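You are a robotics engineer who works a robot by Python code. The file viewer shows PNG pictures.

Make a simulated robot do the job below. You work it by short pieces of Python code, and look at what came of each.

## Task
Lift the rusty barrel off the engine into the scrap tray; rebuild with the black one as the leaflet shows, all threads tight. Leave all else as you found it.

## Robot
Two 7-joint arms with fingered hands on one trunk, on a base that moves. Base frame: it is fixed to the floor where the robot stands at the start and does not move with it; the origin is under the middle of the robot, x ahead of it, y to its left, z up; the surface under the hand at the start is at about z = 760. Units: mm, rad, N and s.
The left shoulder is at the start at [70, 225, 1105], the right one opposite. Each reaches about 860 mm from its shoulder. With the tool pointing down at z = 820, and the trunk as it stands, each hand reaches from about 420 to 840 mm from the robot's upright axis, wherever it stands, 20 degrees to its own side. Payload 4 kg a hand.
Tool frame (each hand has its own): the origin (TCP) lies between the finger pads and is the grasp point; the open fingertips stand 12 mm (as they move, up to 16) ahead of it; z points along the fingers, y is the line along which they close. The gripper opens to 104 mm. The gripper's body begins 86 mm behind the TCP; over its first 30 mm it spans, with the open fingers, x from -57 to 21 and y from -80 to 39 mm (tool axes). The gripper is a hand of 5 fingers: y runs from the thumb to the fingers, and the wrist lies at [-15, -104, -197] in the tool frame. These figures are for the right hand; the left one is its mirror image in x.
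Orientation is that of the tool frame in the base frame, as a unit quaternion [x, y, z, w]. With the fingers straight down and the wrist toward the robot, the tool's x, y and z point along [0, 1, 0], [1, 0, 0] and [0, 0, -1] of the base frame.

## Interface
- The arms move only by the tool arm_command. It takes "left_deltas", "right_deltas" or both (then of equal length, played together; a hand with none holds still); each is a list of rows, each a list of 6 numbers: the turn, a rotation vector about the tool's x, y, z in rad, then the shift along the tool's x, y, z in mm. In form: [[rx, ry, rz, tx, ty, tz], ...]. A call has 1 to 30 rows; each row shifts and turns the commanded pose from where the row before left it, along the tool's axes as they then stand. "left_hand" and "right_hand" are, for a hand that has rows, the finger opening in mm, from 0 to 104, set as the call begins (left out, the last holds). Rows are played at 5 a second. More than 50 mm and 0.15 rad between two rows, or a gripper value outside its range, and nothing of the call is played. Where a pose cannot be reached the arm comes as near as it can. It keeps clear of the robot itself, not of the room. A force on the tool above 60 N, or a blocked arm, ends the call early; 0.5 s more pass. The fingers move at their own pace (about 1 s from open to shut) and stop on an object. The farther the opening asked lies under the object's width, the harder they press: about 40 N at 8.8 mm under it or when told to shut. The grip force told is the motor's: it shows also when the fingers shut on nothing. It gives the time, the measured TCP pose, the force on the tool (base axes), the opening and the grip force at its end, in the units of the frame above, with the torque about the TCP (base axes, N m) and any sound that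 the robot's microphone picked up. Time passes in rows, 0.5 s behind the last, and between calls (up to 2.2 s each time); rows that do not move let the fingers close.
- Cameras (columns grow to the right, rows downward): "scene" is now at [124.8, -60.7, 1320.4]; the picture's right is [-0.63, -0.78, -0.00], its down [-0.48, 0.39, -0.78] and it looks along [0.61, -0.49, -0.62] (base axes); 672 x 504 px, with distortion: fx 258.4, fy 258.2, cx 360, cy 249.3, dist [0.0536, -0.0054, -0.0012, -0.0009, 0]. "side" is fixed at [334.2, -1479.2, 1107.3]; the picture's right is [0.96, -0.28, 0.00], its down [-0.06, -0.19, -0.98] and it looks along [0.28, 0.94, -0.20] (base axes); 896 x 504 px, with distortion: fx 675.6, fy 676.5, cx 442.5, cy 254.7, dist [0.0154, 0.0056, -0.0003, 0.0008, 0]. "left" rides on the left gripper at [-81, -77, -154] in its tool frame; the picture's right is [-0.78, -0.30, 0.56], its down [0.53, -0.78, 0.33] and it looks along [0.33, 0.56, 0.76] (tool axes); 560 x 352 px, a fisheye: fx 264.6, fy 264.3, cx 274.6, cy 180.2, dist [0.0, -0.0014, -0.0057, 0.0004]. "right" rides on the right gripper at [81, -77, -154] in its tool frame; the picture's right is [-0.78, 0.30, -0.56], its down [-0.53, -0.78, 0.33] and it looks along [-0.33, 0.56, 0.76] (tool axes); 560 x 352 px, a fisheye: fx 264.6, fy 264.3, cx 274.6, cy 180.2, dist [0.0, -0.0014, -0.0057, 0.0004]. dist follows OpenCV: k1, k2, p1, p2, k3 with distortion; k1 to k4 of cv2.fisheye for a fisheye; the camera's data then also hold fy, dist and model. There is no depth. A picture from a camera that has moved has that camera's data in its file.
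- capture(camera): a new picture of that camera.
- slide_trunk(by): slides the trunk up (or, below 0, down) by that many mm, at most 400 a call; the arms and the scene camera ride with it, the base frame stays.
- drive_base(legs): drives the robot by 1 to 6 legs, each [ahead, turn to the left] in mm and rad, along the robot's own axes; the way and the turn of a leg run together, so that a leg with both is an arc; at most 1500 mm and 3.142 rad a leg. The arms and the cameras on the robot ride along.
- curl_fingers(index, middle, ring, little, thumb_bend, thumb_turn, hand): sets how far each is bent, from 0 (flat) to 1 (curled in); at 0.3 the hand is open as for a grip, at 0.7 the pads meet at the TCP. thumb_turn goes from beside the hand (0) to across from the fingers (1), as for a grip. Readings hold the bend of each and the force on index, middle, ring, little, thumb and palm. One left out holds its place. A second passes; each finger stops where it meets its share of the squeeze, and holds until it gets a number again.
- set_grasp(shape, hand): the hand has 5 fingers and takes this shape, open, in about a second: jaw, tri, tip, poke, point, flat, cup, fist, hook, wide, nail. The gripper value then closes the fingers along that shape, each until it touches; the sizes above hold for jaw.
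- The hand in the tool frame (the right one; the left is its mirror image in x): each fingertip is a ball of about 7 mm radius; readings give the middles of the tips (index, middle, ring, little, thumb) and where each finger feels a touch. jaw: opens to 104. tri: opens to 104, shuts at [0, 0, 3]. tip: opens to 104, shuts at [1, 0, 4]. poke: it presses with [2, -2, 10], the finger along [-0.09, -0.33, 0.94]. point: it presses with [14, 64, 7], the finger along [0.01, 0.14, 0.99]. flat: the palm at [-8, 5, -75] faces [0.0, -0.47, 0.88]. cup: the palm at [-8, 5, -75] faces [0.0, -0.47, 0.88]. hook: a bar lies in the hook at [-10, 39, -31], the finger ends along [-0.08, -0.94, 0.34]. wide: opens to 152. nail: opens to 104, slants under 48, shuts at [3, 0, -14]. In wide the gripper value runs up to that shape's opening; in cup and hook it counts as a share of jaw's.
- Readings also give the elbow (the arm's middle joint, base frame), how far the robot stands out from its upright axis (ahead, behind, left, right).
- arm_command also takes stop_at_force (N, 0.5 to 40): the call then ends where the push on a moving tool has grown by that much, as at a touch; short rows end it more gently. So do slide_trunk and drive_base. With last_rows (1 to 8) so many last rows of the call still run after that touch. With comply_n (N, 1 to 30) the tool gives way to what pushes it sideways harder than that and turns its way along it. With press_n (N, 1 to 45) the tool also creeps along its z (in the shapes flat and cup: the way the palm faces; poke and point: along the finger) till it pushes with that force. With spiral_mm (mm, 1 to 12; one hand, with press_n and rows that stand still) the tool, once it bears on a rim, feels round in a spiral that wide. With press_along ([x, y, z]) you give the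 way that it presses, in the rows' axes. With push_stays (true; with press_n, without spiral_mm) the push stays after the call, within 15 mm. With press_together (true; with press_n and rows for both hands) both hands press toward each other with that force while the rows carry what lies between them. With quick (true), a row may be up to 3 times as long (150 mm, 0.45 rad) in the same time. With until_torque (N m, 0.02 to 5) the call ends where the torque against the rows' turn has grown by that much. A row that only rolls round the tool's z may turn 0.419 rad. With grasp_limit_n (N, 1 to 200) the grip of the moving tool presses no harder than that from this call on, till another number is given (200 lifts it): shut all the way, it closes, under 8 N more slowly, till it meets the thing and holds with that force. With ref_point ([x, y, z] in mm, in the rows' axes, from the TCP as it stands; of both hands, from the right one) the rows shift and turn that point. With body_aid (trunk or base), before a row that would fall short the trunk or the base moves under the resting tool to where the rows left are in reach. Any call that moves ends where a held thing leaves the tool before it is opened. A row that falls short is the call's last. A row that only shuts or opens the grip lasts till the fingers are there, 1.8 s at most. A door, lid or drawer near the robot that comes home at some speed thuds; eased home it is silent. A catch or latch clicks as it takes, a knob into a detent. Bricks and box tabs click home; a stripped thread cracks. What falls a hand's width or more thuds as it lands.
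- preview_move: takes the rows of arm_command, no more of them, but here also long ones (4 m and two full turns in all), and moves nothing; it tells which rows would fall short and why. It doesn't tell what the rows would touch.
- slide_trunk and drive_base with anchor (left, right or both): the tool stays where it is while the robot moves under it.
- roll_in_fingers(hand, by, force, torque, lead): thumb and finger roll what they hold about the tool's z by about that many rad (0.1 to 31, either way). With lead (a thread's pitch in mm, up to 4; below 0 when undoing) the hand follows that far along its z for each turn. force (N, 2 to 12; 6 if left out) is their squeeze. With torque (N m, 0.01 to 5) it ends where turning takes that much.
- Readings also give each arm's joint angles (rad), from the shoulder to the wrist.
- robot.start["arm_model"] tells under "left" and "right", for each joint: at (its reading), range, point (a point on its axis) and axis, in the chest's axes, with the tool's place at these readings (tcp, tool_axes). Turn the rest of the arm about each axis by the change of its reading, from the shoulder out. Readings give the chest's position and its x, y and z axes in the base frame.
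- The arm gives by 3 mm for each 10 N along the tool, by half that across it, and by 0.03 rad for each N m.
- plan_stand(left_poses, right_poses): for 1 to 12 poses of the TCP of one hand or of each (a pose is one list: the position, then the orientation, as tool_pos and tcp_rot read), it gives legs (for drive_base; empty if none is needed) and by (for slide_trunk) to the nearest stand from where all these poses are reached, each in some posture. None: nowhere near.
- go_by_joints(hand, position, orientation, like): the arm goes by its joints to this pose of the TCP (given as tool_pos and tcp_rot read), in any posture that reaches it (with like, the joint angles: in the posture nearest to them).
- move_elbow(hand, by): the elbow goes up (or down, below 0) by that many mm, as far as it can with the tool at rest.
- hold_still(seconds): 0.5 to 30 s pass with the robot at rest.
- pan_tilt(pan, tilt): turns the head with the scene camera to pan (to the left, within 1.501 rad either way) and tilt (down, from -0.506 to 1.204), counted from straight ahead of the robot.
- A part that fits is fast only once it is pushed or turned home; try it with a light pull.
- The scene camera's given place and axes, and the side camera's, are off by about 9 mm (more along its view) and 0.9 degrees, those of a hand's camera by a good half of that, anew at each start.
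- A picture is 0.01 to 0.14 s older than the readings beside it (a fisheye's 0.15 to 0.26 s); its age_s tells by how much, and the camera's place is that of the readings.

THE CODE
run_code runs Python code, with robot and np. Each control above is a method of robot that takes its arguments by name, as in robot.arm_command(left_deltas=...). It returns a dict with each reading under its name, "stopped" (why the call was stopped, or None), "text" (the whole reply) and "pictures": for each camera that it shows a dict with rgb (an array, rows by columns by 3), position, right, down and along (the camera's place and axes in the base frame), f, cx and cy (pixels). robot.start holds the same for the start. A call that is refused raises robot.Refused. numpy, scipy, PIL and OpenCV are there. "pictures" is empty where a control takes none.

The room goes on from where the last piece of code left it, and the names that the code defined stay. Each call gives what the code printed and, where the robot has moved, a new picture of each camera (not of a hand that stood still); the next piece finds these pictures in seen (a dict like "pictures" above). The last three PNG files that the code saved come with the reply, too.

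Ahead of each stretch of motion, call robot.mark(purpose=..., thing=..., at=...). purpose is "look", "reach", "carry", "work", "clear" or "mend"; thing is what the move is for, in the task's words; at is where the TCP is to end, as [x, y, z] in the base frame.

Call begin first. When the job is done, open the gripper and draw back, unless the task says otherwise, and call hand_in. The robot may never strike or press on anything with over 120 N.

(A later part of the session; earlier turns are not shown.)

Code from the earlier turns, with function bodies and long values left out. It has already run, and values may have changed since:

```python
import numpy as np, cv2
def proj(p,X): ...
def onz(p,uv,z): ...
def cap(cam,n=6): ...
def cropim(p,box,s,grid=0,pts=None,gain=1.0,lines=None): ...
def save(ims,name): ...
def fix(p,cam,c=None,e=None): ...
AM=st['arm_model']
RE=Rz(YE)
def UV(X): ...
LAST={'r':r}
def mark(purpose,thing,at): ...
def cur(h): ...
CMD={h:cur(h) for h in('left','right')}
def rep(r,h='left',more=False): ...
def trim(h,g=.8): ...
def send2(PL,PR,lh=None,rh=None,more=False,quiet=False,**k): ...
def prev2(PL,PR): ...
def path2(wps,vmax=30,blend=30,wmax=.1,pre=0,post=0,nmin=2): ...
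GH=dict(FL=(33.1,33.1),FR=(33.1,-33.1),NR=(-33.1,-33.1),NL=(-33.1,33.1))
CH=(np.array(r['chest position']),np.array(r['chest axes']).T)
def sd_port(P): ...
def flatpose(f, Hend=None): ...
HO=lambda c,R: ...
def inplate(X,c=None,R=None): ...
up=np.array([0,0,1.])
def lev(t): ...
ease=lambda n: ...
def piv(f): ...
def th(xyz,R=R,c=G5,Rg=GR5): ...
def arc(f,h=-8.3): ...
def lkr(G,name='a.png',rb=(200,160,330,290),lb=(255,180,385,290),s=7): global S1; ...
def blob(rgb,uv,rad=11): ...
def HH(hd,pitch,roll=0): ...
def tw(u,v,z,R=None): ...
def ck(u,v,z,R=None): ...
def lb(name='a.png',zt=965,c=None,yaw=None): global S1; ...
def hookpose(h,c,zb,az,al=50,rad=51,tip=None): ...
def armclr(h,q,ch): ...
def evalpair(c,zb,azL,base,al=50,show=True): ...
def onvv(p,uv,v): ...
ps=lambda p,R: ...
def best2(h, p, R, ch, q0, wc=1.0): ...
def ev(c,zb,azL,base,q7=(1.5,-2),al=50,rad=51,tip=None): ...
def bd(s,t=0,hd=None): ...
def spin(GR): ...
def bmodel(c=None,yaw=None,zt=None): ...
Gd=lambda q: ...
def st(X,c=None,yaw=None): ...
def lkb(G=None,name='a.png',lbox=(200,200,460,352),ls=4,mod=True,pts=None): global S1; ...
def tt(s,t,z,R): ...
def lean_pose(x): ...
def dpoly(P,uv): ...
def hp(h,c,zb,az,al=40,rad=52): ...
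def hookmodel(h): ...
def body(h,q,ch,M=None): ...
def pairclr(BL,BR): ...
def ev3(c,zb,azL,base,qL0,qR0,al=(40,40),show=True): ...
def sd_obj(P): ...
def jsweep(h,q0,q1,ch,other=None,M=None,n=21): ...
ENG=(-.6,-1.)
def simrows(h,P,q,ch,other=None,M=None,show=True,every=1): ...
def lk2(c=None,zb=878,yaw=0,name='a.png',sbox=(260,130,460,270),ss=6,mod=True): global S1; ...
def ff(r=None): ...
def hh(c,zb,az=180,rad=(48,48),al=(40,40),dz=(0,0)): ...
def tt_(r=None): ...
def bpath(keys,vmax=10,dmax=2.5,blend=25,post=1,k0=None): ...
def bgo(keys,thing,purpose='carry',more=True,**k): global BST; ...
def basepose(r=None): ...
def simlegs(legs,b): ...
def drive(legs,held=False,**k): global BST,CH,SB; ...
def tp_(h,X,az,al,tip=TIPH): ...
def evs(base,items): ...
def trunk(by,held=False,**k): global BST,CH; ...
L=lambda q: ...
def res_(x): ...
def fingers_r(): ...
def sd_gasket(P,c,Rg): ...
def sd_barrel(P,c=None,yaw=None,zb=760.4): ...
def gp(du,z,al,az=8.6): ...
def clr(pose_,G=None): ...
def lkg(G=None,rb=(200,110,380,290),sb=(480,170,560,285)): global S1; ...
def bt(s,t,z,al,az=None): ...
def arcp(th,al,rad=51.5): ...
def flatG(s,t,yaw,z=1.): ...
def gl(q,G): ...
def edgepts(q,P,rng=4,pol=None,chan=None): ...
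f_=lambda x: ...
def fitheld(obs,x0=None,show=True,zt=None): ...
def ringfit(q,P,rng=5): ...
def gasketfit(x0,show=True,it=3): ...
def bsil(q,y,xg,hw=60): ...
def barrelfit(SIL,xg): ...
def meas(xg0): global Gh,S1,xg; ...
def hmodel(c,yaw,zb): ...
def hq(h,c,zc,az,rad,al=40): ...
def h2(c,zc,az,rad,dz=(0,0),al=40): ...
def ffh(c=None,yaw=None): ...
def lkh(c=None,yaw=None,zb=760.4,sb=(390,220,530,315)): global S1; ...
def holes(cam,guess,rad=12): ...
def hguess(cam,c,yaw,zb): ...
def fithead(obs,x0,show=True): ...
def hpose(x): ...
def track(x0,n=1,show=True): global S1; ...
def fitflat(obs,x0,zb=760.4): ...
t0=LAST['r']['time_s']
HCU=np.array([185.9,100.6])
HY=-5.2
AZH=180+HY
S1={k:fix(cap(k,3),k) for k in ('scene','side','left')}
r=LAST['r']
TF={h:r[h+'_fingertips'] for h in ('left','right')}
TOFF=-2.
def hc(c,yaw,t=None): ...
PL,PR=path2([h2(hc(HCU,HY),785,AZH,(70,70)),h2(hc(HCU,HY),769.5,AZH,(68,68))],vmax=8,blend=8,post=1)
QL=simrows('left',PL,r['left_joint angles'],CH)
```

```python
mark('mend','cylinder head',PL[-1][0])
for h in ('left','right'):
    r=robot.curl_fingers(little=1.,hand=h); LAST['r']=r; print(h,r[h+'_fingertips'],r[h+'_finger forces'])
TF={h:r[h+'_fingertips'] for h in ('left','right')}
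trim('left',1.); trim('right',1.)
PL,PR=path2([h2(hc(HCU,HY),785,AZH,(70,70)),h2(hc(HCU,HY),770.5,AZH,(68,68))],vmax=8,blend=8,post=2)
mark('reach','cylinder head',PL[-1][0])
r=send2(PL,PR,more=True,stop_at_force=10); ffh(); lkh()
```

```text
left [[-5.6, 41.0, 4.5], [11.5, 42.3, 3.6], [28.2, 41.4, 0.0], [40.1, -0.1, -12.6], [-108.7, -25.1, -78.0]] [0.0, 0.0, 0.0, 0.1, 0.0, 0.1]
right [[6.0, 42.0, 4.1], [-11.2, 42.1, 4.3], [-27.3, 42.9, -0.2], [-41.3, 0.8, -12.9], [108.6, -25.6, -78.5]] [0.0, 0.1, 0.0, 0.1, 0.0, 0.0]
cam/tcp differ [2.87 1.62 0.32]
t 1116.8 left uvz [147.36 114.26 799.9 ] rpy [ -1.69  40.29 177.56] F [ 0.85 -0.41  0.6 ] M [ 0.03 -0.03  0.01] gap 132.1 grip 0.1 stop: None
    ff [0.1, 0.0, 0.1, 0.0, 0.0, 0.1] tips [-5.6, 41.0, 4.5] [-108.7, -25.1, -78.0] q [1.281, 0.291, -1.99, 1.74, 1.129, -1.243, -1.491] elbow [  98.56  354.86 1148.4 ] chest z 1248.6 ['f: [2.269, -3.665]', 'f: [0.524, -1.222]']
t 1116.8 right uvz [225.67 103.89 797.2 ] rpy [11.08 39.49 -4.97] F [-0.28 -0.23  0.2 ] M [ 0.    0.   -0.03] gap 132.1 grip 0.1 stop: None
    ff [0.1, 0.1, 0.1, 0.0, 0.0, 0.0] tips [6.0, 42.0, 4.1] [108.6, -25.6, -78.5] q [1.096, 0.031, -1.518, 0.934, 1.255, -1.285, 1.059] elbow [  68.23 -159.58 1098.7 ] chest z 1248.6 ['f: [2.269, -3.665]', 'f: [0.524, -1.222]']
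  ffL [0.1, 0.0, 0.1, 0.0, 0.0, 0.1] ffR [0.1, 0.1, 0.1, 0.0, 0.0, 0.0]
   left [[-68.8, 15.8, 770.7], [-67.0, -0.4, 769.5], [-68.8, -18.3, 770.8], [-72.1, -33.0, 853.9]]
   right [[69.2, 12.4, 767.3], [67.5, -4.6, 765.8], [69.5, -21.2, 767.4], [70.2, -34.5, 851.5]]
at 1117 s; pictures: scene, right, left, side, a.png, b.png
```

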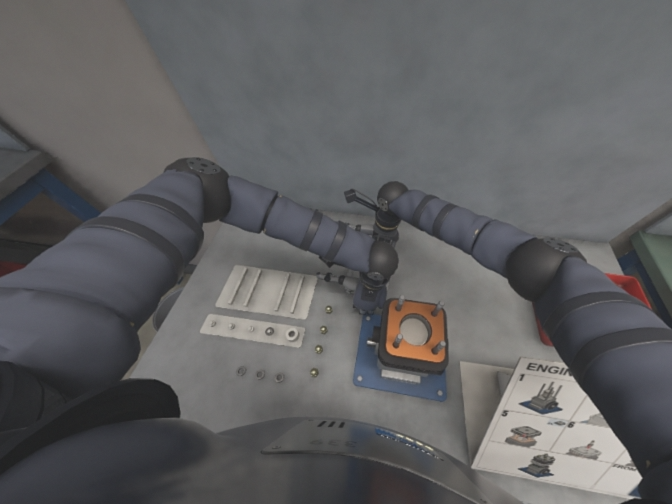

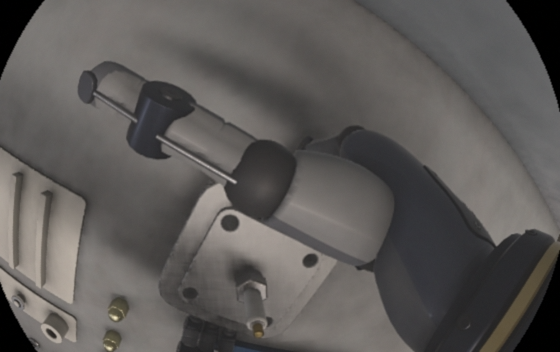

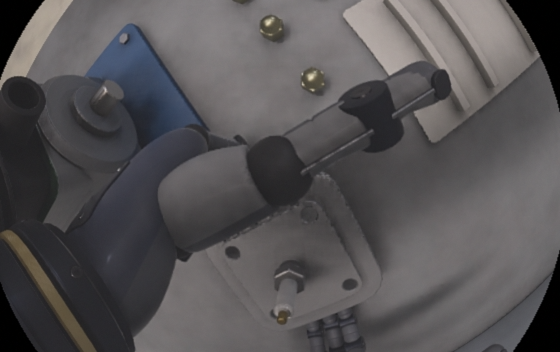

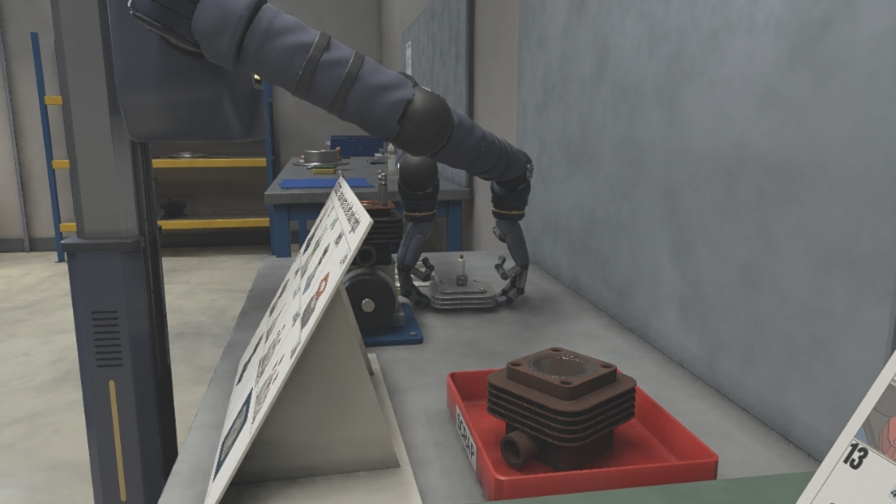

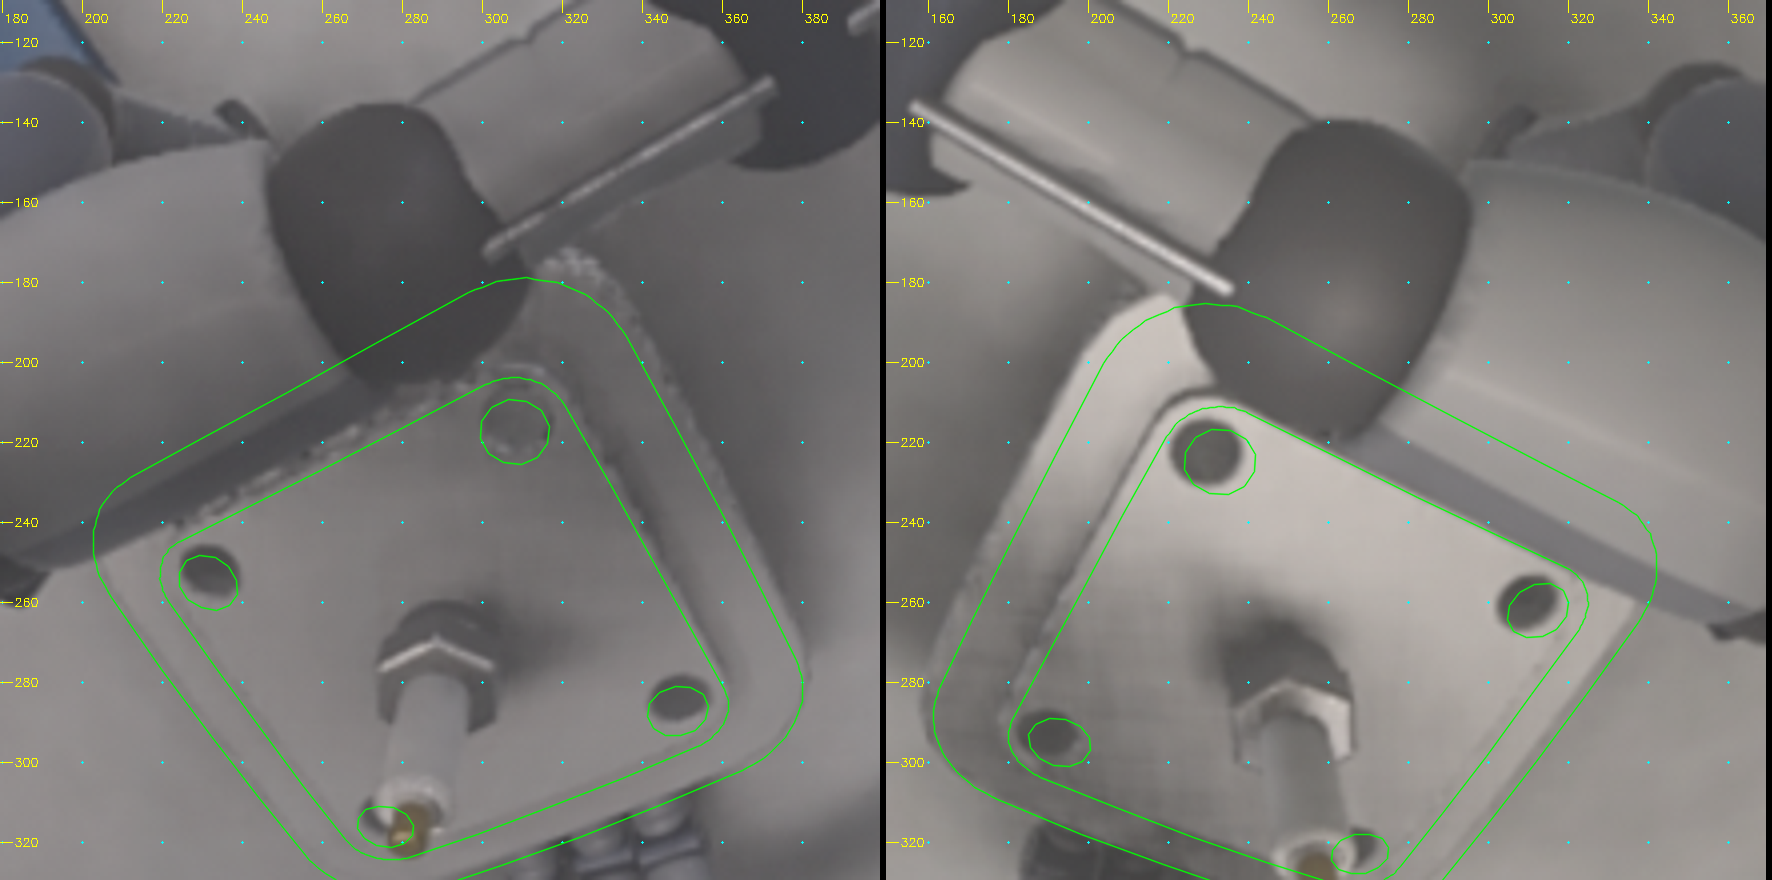

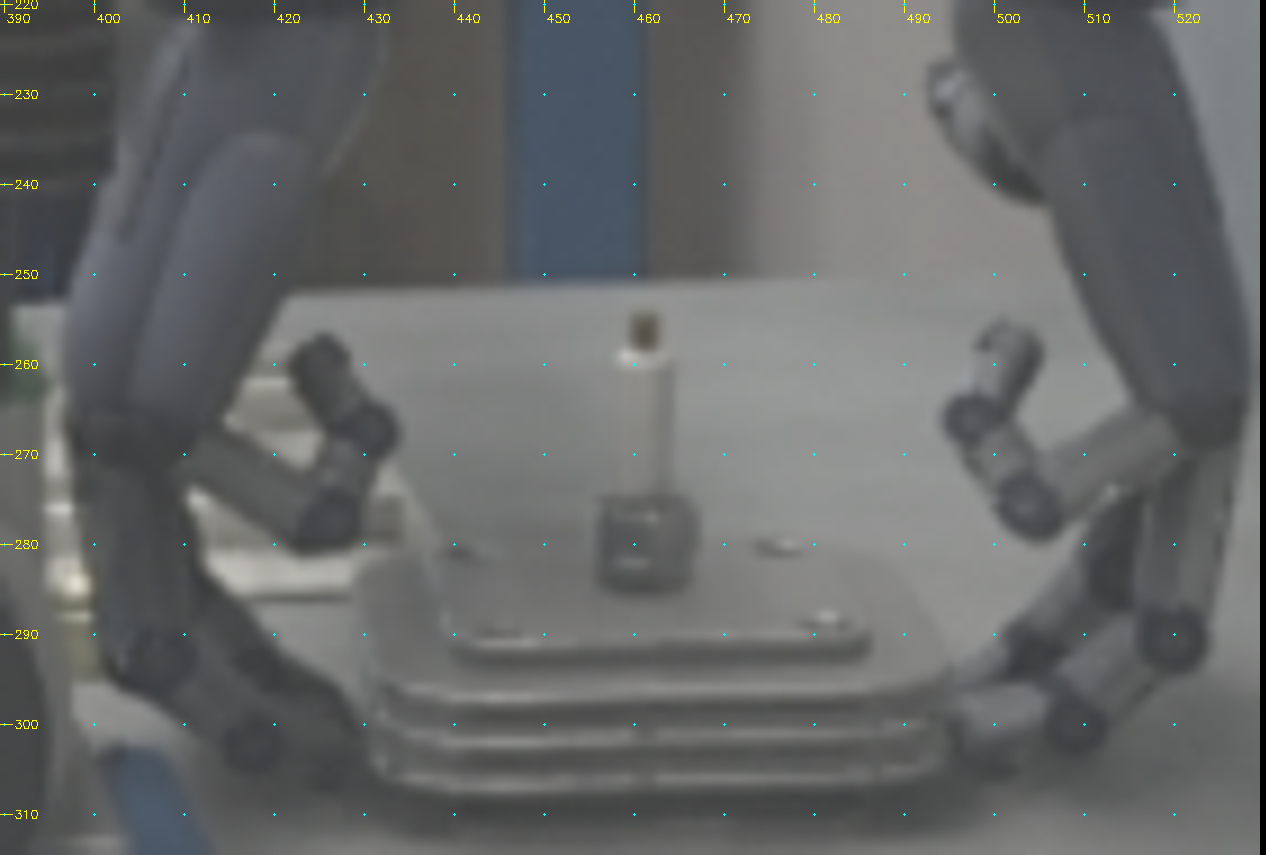

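```python
for h in ('left','right'): print(h,np.round(UV(cur(h)[0])-UV(CMD[h][0]),1))
c=hc(HCU,HY)
PL,PR=path2([h2(c,768,AZH,(66,66)),h2(c,767.6,AZH,(51,51))],vmax=3,blend=2,post=2)
mark('reach','cylinder head',PL[-1][0])
r=send2(PL,PR,more=True,stop_at_force=20); ffh()
for i in range(2):
    r=robot.hold_still(seconds=.5); LAST['r']=r
    print(r['time_s'],np.round(RE.T@r['left_ft_force'],1),np.round(RE.T@r['right_ft_force'],1),r['left_finger forces'],r['right_finger forces']); print('  ',r['left_fingertips'][:3],r['right_fingertips'][:3])
lkh()
```

```text
left [-0.6  0.9  0.1]
right [ 1.8 -1.6 -2.1]
t 1119.5 left uvz [160.44 111.48 797.  ] rpy [ -1.69  39.07 177.18] F [-9.25  0.89  3.2 ] M [ 0.01  0.45 -0.08] gap 132.9 grip 8.1 stop: None
    ff [4.4, 9.1, 2.1, 0.0, 0.0, 0.1] tips [-5.7, 42.8, 3.6] [-108.7, -25.1, -78.0] q [1.281, 0.283, -1.976, 1.686, 1.171, -1.234, -1.553] elbow [ 100.82  356.31 1146.9 ] chest z 1248.8 ['f: [2.269, -3.491]', 'f: [0.698, -1.396]']
t 1119.5 right uvz [210.26 105.   798.2 ] rpy [11.   38.47 -5.06] F [9.54 0.15 3.7 ] M [ 0.02 -0.36  0.01] gap 132.1 grip 7.2 stop: None
    ff [12.7, 0.9, 1.2, 0.0, 0.1, 0.0] tips [6.6, 44.5, 3.5] [108.6, -25.6, -78.5] q [1.082, 0.072, -1.529, 1.038, 1.218, -1.278, 1.133] elbow [  65.56 -171.85 1094.7 ] chest z 1248.8 ['f: [2.269, -3.491]', 'f: [0.698, -1.396]']
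  ffL [4.4, 9.1, 2.1, 0.0, 0.0, 0.1] ffR [12.7, 0.9, 1.2, 0.0, 0.1, 0.0]
   left [[-58.0, 14.3, 768.0], [-56.7, -1.8, 766.3], [-57.8, -19.9, 767.4], [-58.0, -34.2, 851.8]]
   right [[56.6, 12.6, 767.8], [52.6, -4.9, 767.3], [54.6, -21.4, 768.9], [55.3, -37.0, 853.2]]
1120.0 [-9.8  0.9  3.1] [9.9 0.1 4.2] [5.0, 8.2, 2.2, 0.1, 0.0, 0.0] [13.7, 0.4, 1.1, 0.0, 0.0, 0.0]
   [[-5.7, 42.8, 3.6], [10.8, 42.9, 3.3], [28.4, 42.4, -0.3]] [[6.6, 44.5, 3.5], [-11.2, 42.1, 4.3], [-27.4, 43.7, 0.2]]
1120.5 [-9.2  1.3  3.6] [8.9 0.2 3. ] [5.0, 8.1, 2.2, 0.0, 0.1, 0.0] [13.5, 0.7, 0.6, 0.1, 0.0, 0.0]
   [[-5.7, 42.8, 3.6], [10.8, 42.9, 3.3], [28.2, 44.0, -0.5]] [[6.5, 43.1, 3.2], [-11.2, 42.1, 4.3], [-27.4, 43.7, 0.2]]
at 1121 s; pictures: scene, right, left, side, a.png, b.png
```

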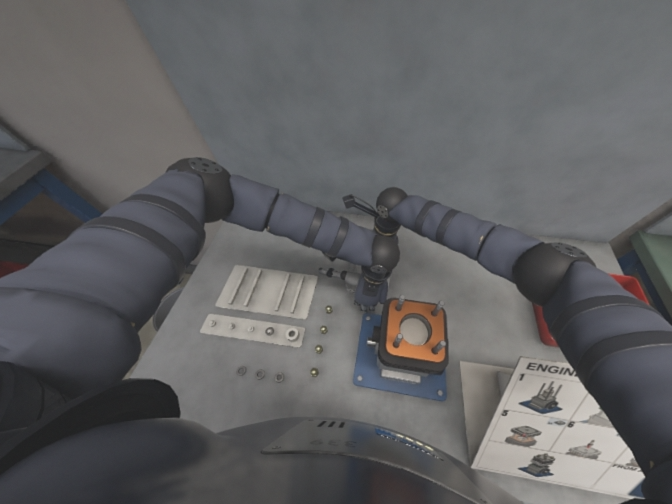

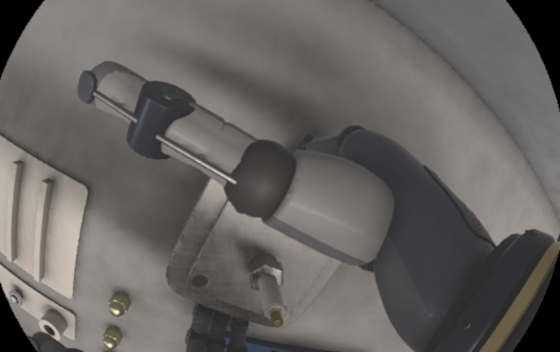

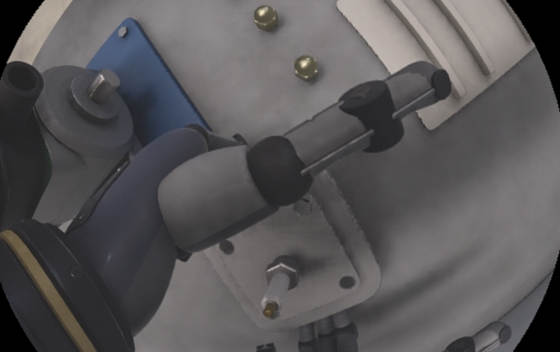

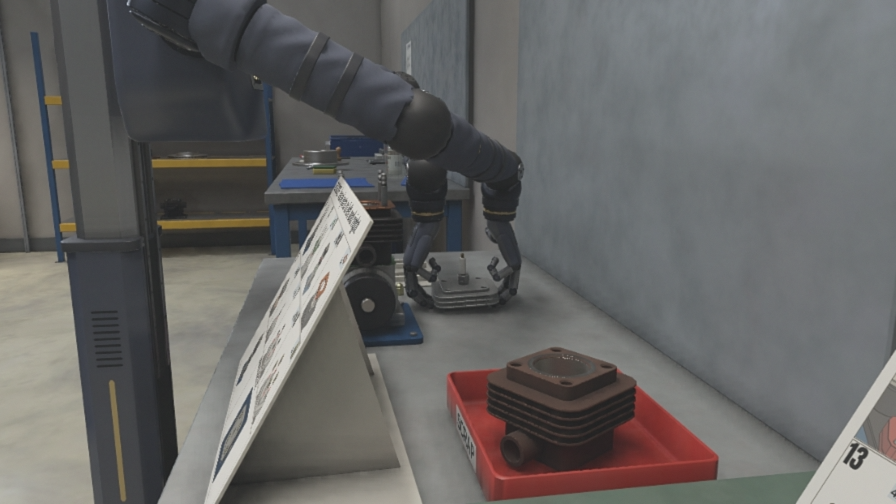

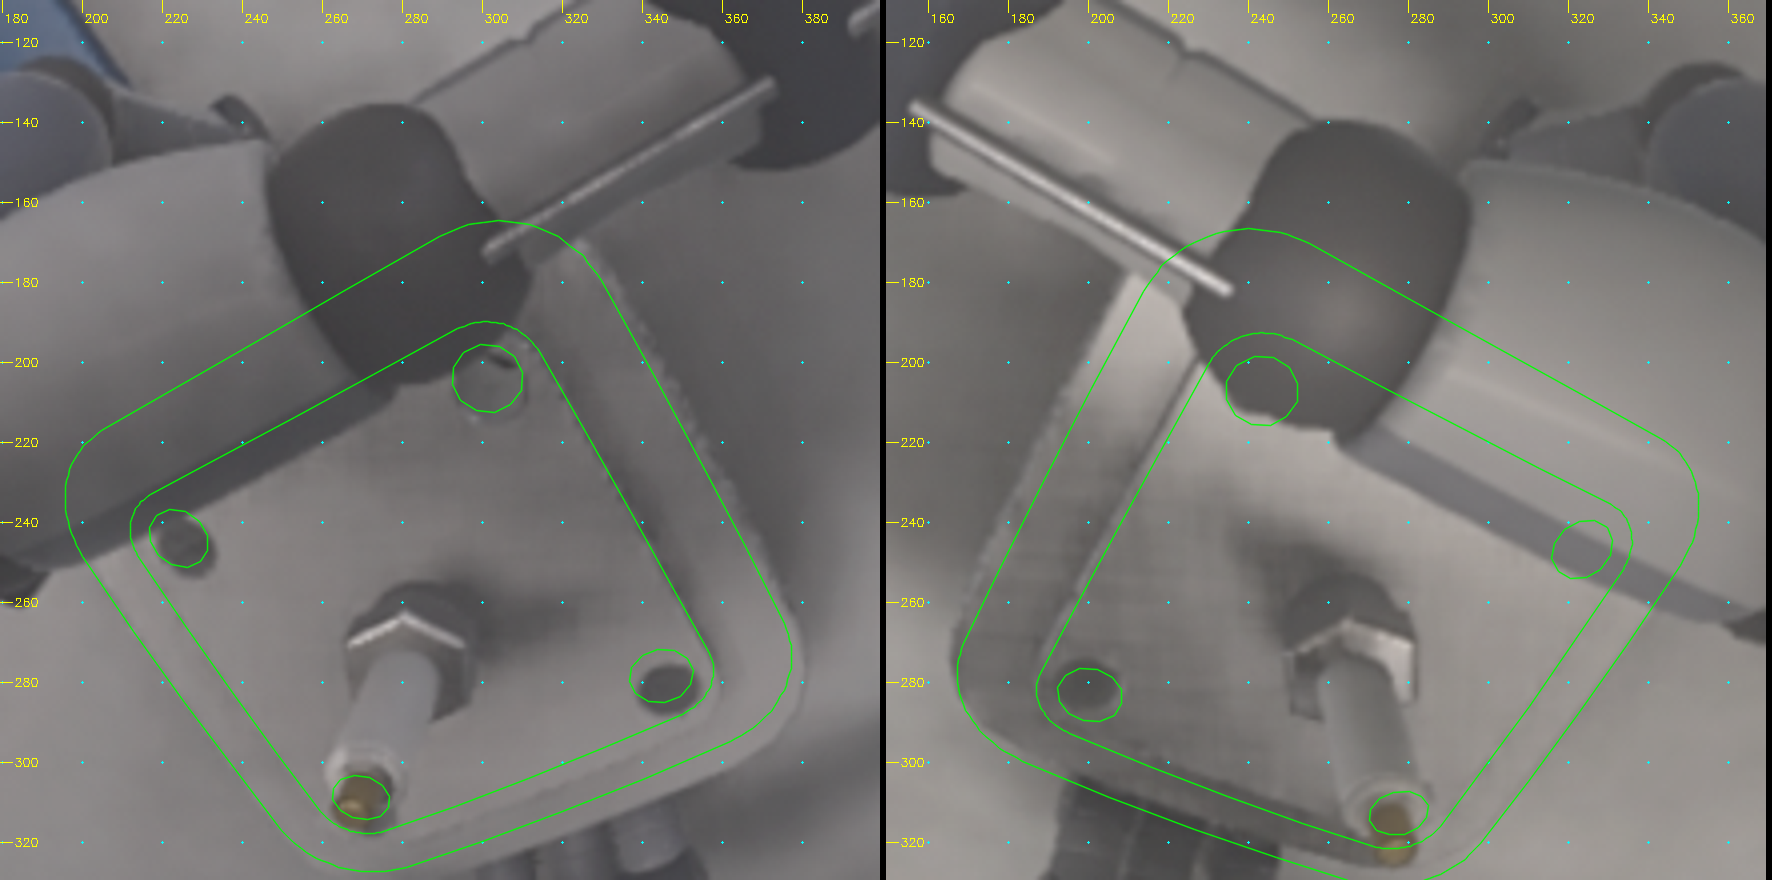

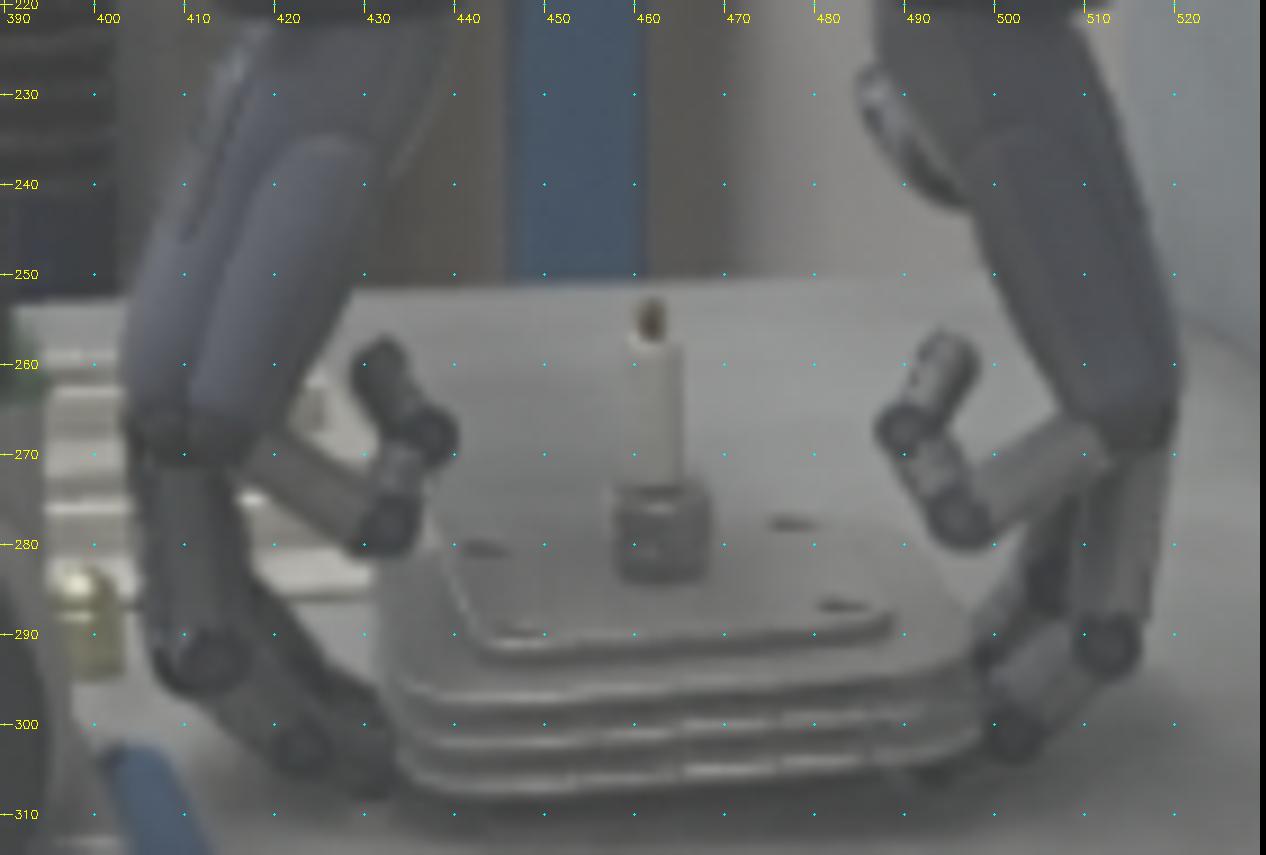

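```python
PL,PR=path2([h2(c,768,AZH,(42.5,51)),h2(c,769,AZH,(42,51.5)),h2(c,776,AZH,(43,52))],vmax=2.5,blend=1,post=1)
print(len(PL))
mark('carry','cylinder head',PL[-1][0])
r=send2(PL,PR,more=True); ffh()
for i in range(2):
    r=robot.hold_still(seconds=.5); LAST['r']=r
    print(r['time_s'],np.round(RE.T@r['left_ft_force'],1),np.round(RE.T@r['right_ft_force'],1),r['left_finger forces'],r['right_finger forces']); print('  ',r['left_fingertips'][:3],r['right_fingertips'][:3])
lkh(zb=770)
```

```text
10
t 1122.7 left uvz [171.05 111.14 802.3 ] rpy [ -1.83  40.03 177.43] F [-7.06  0.13 -5.2 ] M [ 0.06 -0.03 -0.04] gap 133.1 grip 4.4 stop: None
    ff [4.7, 0.3, 2.8, 0.0, 0.0, 0.1] tips [-5.8, 45.1, 2.4] [-107.1, -25.2, -78.5] q [1.292, 0.279, -1.969, 1.669, 1.176, -1.239, -1.567] elbow [ 104.1   356.67 1152.2 ] chest z 1249.1 ['f: [2.269, -3.491]', 'f: [0.698, -1.396]']
t 1122.7 right uvz [210.92 104.47 803.2 ] rpy [10.92 39.46 -4.94] F [ 6.45 -0.09 -5.2 ] M [0.04 0.03 0.02] gap 132.7 grip 4.2 stop: None
    ff [5.1, 0.8, 2.3, 0.1, 0.1, 0.0] tips [6.3, 42.0, 4.8] [108.6, -25.6, -78.5] q [1.089, 0.077, -1.52, 1.051, 1.23, -1.302, 1.133] elbow [  66.76 -172.72 1096.6 ] chest z 1249.1 ['f: [2.269, -3.491]', 'f: [0.698, -1.396]']
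  ffL [4.7, 0.3, 2.8, 0.0, 0.0, 0.1] ffR [5.1, 0.8, 2.3, 0.1, 0.1, 0.0]
   left [[-49.5, 14.8, 772.3], [-44.3, -2.5, 771.7], [-48.4, -19.1, 770.4], [-48.0, -34.0, 856.4]]
   right [[54.0, 12.1, 772.8], [54.4, -5.3, 772.7], [56.4, -22.3, 772.0], [57.1, -37.2, 857.8]]
1123.2 [-6.  -0.3 -4. ] [ 6.4  0.  -5.2] [4.6, 0.3, 2.7, 0.0, 0.0, 0.0] [5.3, 0.7, 2.2, 0.1, 0.1, 0.0]
   [[-5.8, 45.1, 2.4], [11.8, 41.6, 3.9], [28.0, 45.8, 0.1]] [[6.3, 42.0, 4.8], [-10.9, 42.7, 2.7], [-27.3, 43.2, -0.4]]
1123.8 [-6.3  0.4 -5.1] [ 7.   0.5 -4.4] [4.7, 0.5, 2.7, 0.0, 0.0, 0.0] [5.3, 0.6, 2.2, 0.1, 0.0, 0.0]
   [[-6.5, 45.6, 3.0], [11.8, 41.6, 3.9], [28.0, 45.8, 0.1]] [[6.3, 42.0, 4.8], [-10.9, 42.7, 2.7], [-27.3, 43.2, -0.4]]
at 1124 s; pictures: scene, right, left, side, a.png, b.png
```

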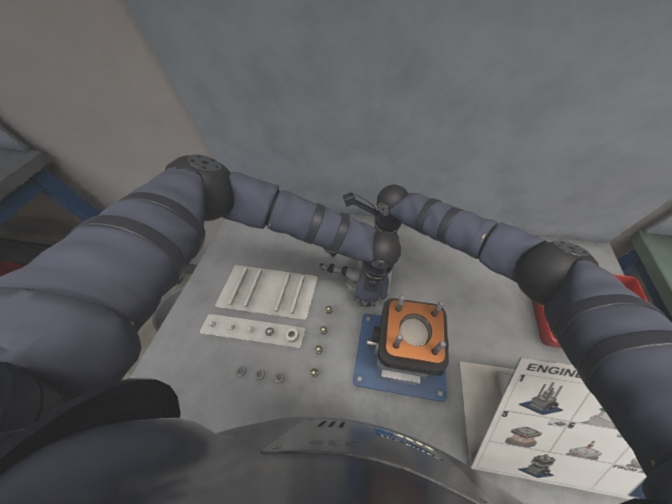

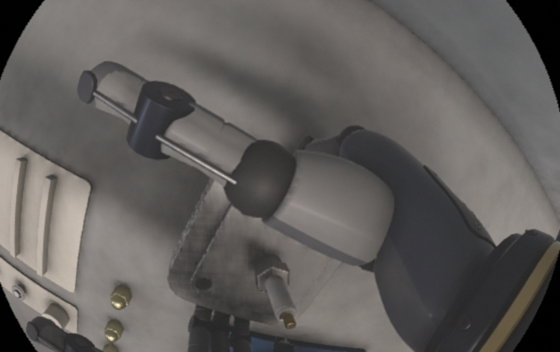

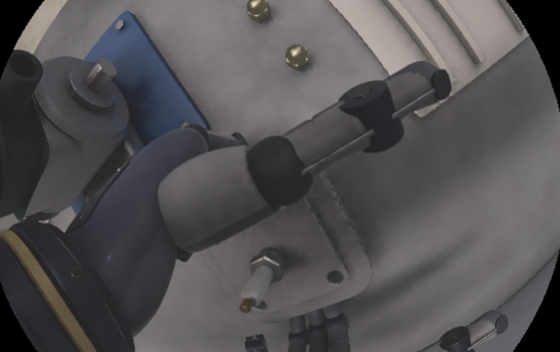

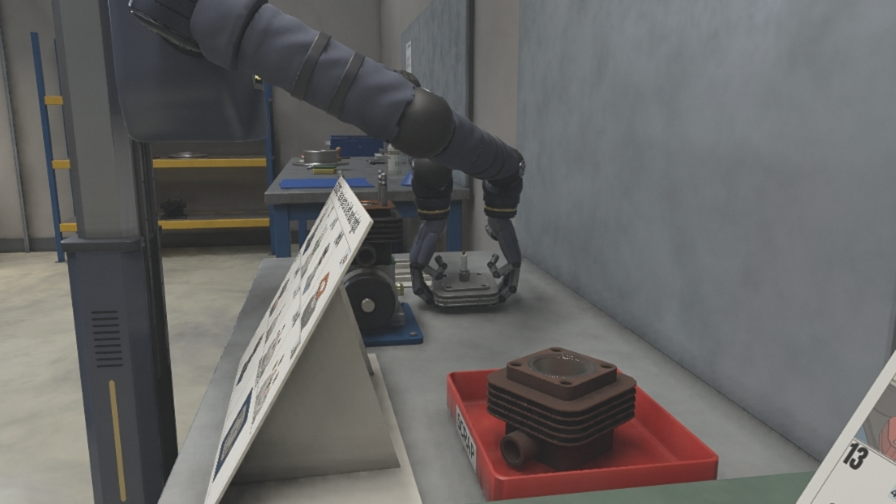

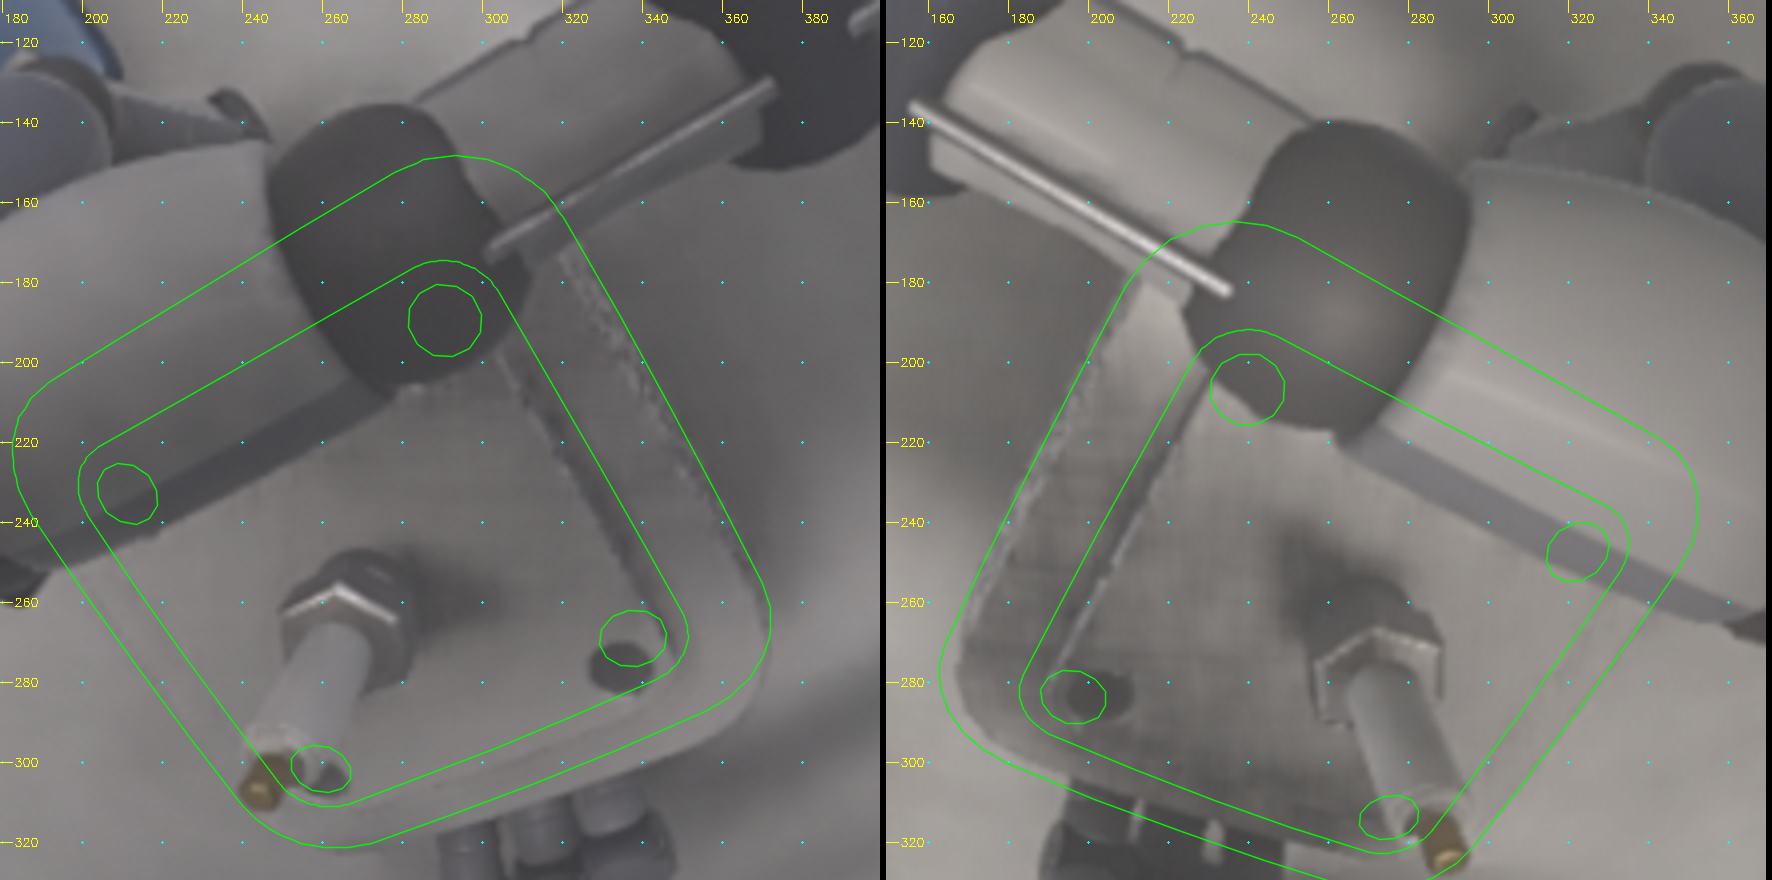

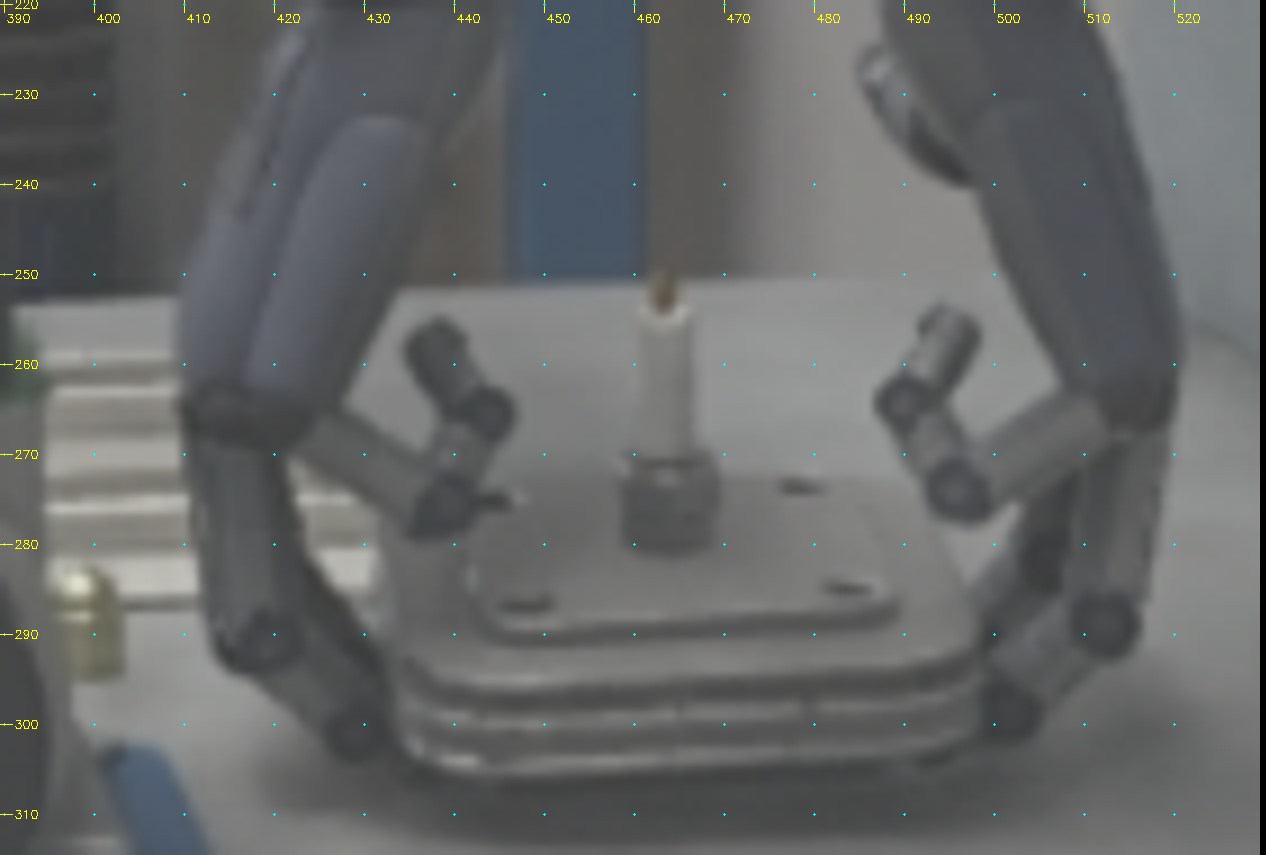

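```python
obs=[('left','FL',(334.3,276.3)),('left','P',(244.5,305.5)),('right','NL',(203,283.5)),('right','P',(290,321.5)),
('side','NL',(444,275)),('side','FL',(478.5,273.5)),('side','NR',(447.8,286.8)),('side','FR',(483.5,284.8)),('side','P',(463.3,251.5))]
HX,_=fithead(obs,[189,98,769,-5,5,-2])
def wmodel(h):
    M=[]
    for x in (6,-11,-28): M+=[[x,42,3,7],[x,54,-13,8],[x,58,-42,9],[x,44,-62,10],[x,30,-78,12]]
    M+=[[-42,5,-38,9],[-38,-8,-55,8],[-45,25,-78,12],[108,-25,-78,8],[80,-25,-85,11],[52,-22,-92,13],[22,-18,-100,18],[-30,-10,-108,22],[0,-10,-108,22],[-15,-45,-140,30],[-15,-75,-168,38],[-15,-104,-197,40],[81,-77,-154,26],[45,-85,-160,12]]
    M=np.array(M,float); M[:,0]*=1 if h=='right' else -1; return M
def rigid(xa,xb,C=None):
    C=C or CMD; pa,Ra=hpose(xa); pb,Rb=hpose(xb); Rd=Rb@Ra.T
    return tuple((pb+Rd@(C[h][0]-pa),Rd@C[h][1]) for h in ('left','right'))
def hpath(keys,vmax=12,dmax=1.5,blend=25,post=1,x0=None,C=None):
    x0=HX if x0 is None else x0; K=np.array([x0]+list(keys),float)
    seg=[max(np.linalg.norm(K[i+1,:3]-K[i,:3]),np.linalg.norm(K[i+1,3:]-K[i,3:])*vmax/dmax,1e-3) for i in range(len(K)-1)]; s=np.r_[0,np.cumsum(seg)]
    lin=lambda t:np.array([np.interp(t,s,K[:,k]) for k in range(6)])
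    def at(t):
        for i in range(1,len(s)-1):
            b=min(blend,seg[i-1]/2,seg[i]/2)
            if abs(t-s[i])<b: w=(t-s[i]+b)/(2*b); return (1-w)**2*lin(s[i]-b)+2*w*(1-w)*K[i]+w*w*lin(s[i]+b)
        return lin(t)
    n=2
    while True:
        w=np.minimum(np.minimum(np.arange(1,n+1)/4.,np.arange(n,0,-1)/4.),1.)
        if s[-1]*w.max()/w.sum()<=vmax: break
        n+=1
    X=[at(t) for t in np.cumsum(w)/w.sum()*s[-1]]; X+=[X[-1]]*post
    P=[rigid(x0,x,C) for x in X]; return [p[0] for p in P],[p[1] for p in P]
r=LAST['r']; CH=(np.array(r['chest position'],float),np.array(r['chest axes'],float).T)
def simboth(PL,PR,ql,qr,ch):
    QL=simrows('left',PL,ql,ch,M=wmodel('left')); QR=simrows('right',PR,qr,ch,M=wmodel('right'),other=[body('left',q,ch,wmodel('left')) for q in QL]); return QL[-1],QR[-1]
K1=[[HX[0],HX[1],790,HX[3],0,0],[180,70,900,-3,0,0],[165,20,970,0,0,0]]
PL,PR=hpath(K1); print(len(PL)); prev2(PL,PR)
ql,qr=simboth(PL,PR,r['left_joint angles'],r['right_joint angles'],CH)
# after trunk +75
C2={h:(P[-1][0]+75*up,P[-1][1]) for h,P in (('left',PL),('right',PR))}; ch2=(CH[0]+75*up,CH[1]); x2=np.array(K1[-1])+[0,0,75,0,0,0]
back=-125*CH[1][:,0]; C3={h:(C2[h][0]+back,C2[h][1]) for h in C2}; ch3=(ch2[0]+back,ch2[1]); x3=x2+np.r_[RE.T@back,0,0,0]; print(x3)
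PL,PR=hpath([[ENG[0],ENG[1],1040,0,0,0],[ENG[0],ENG[1],968,0,0,0]],x0=x3,C=C3,blend=2)
ql,qr=simboth(PL,PR,ql,qr,ch3)
```

```text
u,v,zb,yaw,tilt_u,tilt_v [190.   100.25 768.98  -5.19   5.67  -1.86] res [ 0.4  0.3 -0.4  1.1  0.2  0.3 -1.1  0.2 -0.   0.5  0.1  0.5 -0.5  0.8  0.1  1.2 -0.1  0. ]
25
25 every row is in reach
left fingertips at the last pose, as now bent (base frame): [[638.0, -367.0, 974.0], [641.0, -384.0, 976.0], [635.0, -401.0, 977.0], [637.0, -408.0, 1063.0], [645.0, -265.0, 1082.0]]
right fingertips at the last pose, as now bent (base frame): [[737.0, -381.0, 974.0], [735.0, -398.0, 974.0], [735.0, -414.0, 976.0], [737.0, -421.0, 1063.0], [762.0, -279.0, 1078.0]]
left {'bench': (-17, 0), 'black': (127, 3), 'head': (-7, 0), 'wall': (251, 21), 'engine': (20, 17), 'leaf': (163, 23)} err 0.0 margin 0.53 [ 1.6   0.19 -1.67  1.83  1.54 -1.47 -1.37]
right {'bench': (-17, 0), 'black': (78, 3), 'head': (-7, 0), 'wall': (133, 5), 'engine': (75, 0), 'leaf': (54, 0), 'other': (27, 0)} err 0.0 margin 0.28 [ 1.38  0.32 -1.38  1.53  1.44 -1.73  1.25]
[  40.09   24.8  1045.14    0.      0.      0.  ]
left {'bench': (183, 13), 'black': (408, 0), 'head': (261, 13), 'wall': (374, 3), 'engine': (-1, 13), 'leaf': (101, 12)} err 0.0 margin 0.49 [ 1.47  0.08 -1.8   1.83  1.39 -1.38 -1.24]
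right {'bench': (181, 13), 'black': (334, 13), 'head': (203, 13), 'wall': (284, 0), 'engine': (0, 13), 'leaf': (126, 13), 'other': (31, 0)} err 0.0 margin 0.28 [ 1.24  0.44 -1.46  1.69  1.33 -1.62  1.3 ]
at 1124 s; pictures: scene, side
```

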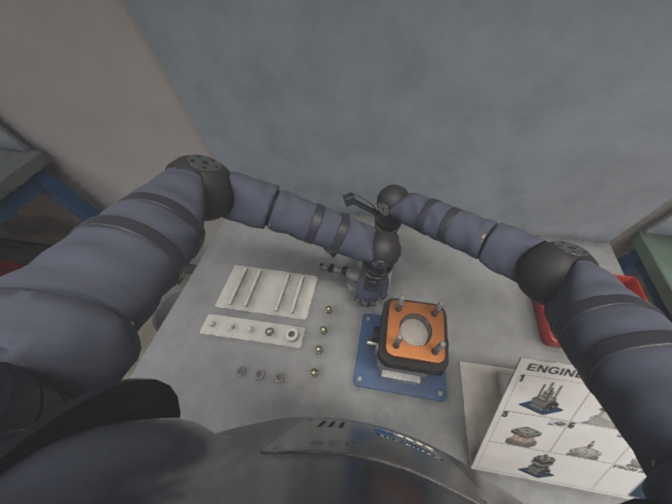

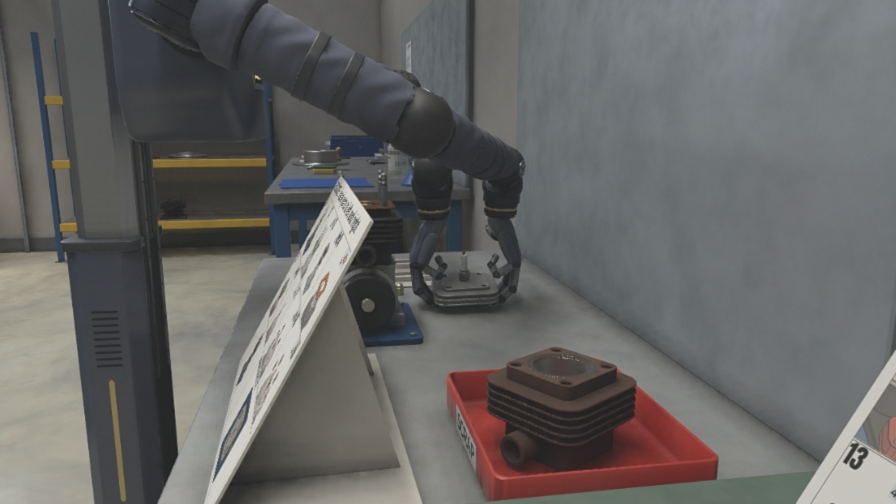

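```python
def hgo(keys,purpose='carry',**k):
    global HX
    kk={a:k.pop(a) for a in ('vmax','dmax','blend','post') if a in k}
    PL,PR=hpath(keys,**kk); mark(purpose,'cylinder head',PL[-1][0]); r=send2(PL,PR,**k)
    print('  ff',r['left_finger forces'][:3],r['right_finger forces'][:3],r['left_fingertips'][:3],r['right_fingertips'][:3])
    if not r['stopped']: HX=np.array(keys[-1],float)
    return r
def lkx(x=None,sb=None,n=4):
    global S1
    x=HX if x is None else x; S1={k:fix(cap(k,n),k) for k in ['left','right','side']}; p,R=hpose(x)
    a=np.linspace(0,2*np.pi,17); M=[np.array([p+R@[GH[k][0]+6*np.cos(t),GH[k][1]+6*np.sin(t),38.5] for t in a]) for k in GH]+[np.array([p+R@[3.5*np.cos(t),3.5*np.sin(t),95] for t in a])]
    save([cropim(S1[c_],b_,4,20,None,1.6,[proj(S1[c_],l) for l in M]) for c_,b_ in (('left',(180,170,400,340)),('right',(140,170,360,340)))],'a.png')
    u,v=np.ravel(proj(S1['side'],p+45*up)); sb=sb or (u-60,v-45,u+60,v+45)
    save([cropim(S1['side'],sb,10,10,proj(S1['side'],np.array([p+R@np.r_[GH[k],38.5] for k in GH]+[p+R@[0,0,95]])),1.4)],'b.png')
r=hgo([[190,100,785,-4.5,0,0]],vmax=5,post=2); lkx()
```

```text
t 1126.3 left uvz [171.95 113.85 818.1 ] rpy [   4.93   37.47 -177.59] F [-5.4   0.61 -4.3 ] M [ 0.08 -0.12 -0.04] gap 134.1 grip 4.0 stop: None
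t 1126.3 right uvz [212.1  109.23 817.1 ] rpy [ 3.42 41.19 -9.19] F [ 6.19 -1.43 -4.6 ] M [0.03 0.07 0.02] gap 132.7 grip 3.8 stop: None
  ff [4.2, 0.3, 2.8] [5.2, 0.7, 1.4] [[-5.9, 45.5, 4.4], [11.8, 41.6, 3.9], [28.0, 45.2, 0.4]] [[5.4, 42.1, 4.2], [-10.9, 42.7, 2.7], [-27.3, 43.2, -0.4]]
at 1126 s; pictures: scene, right, left, side, a.png, b.png
```

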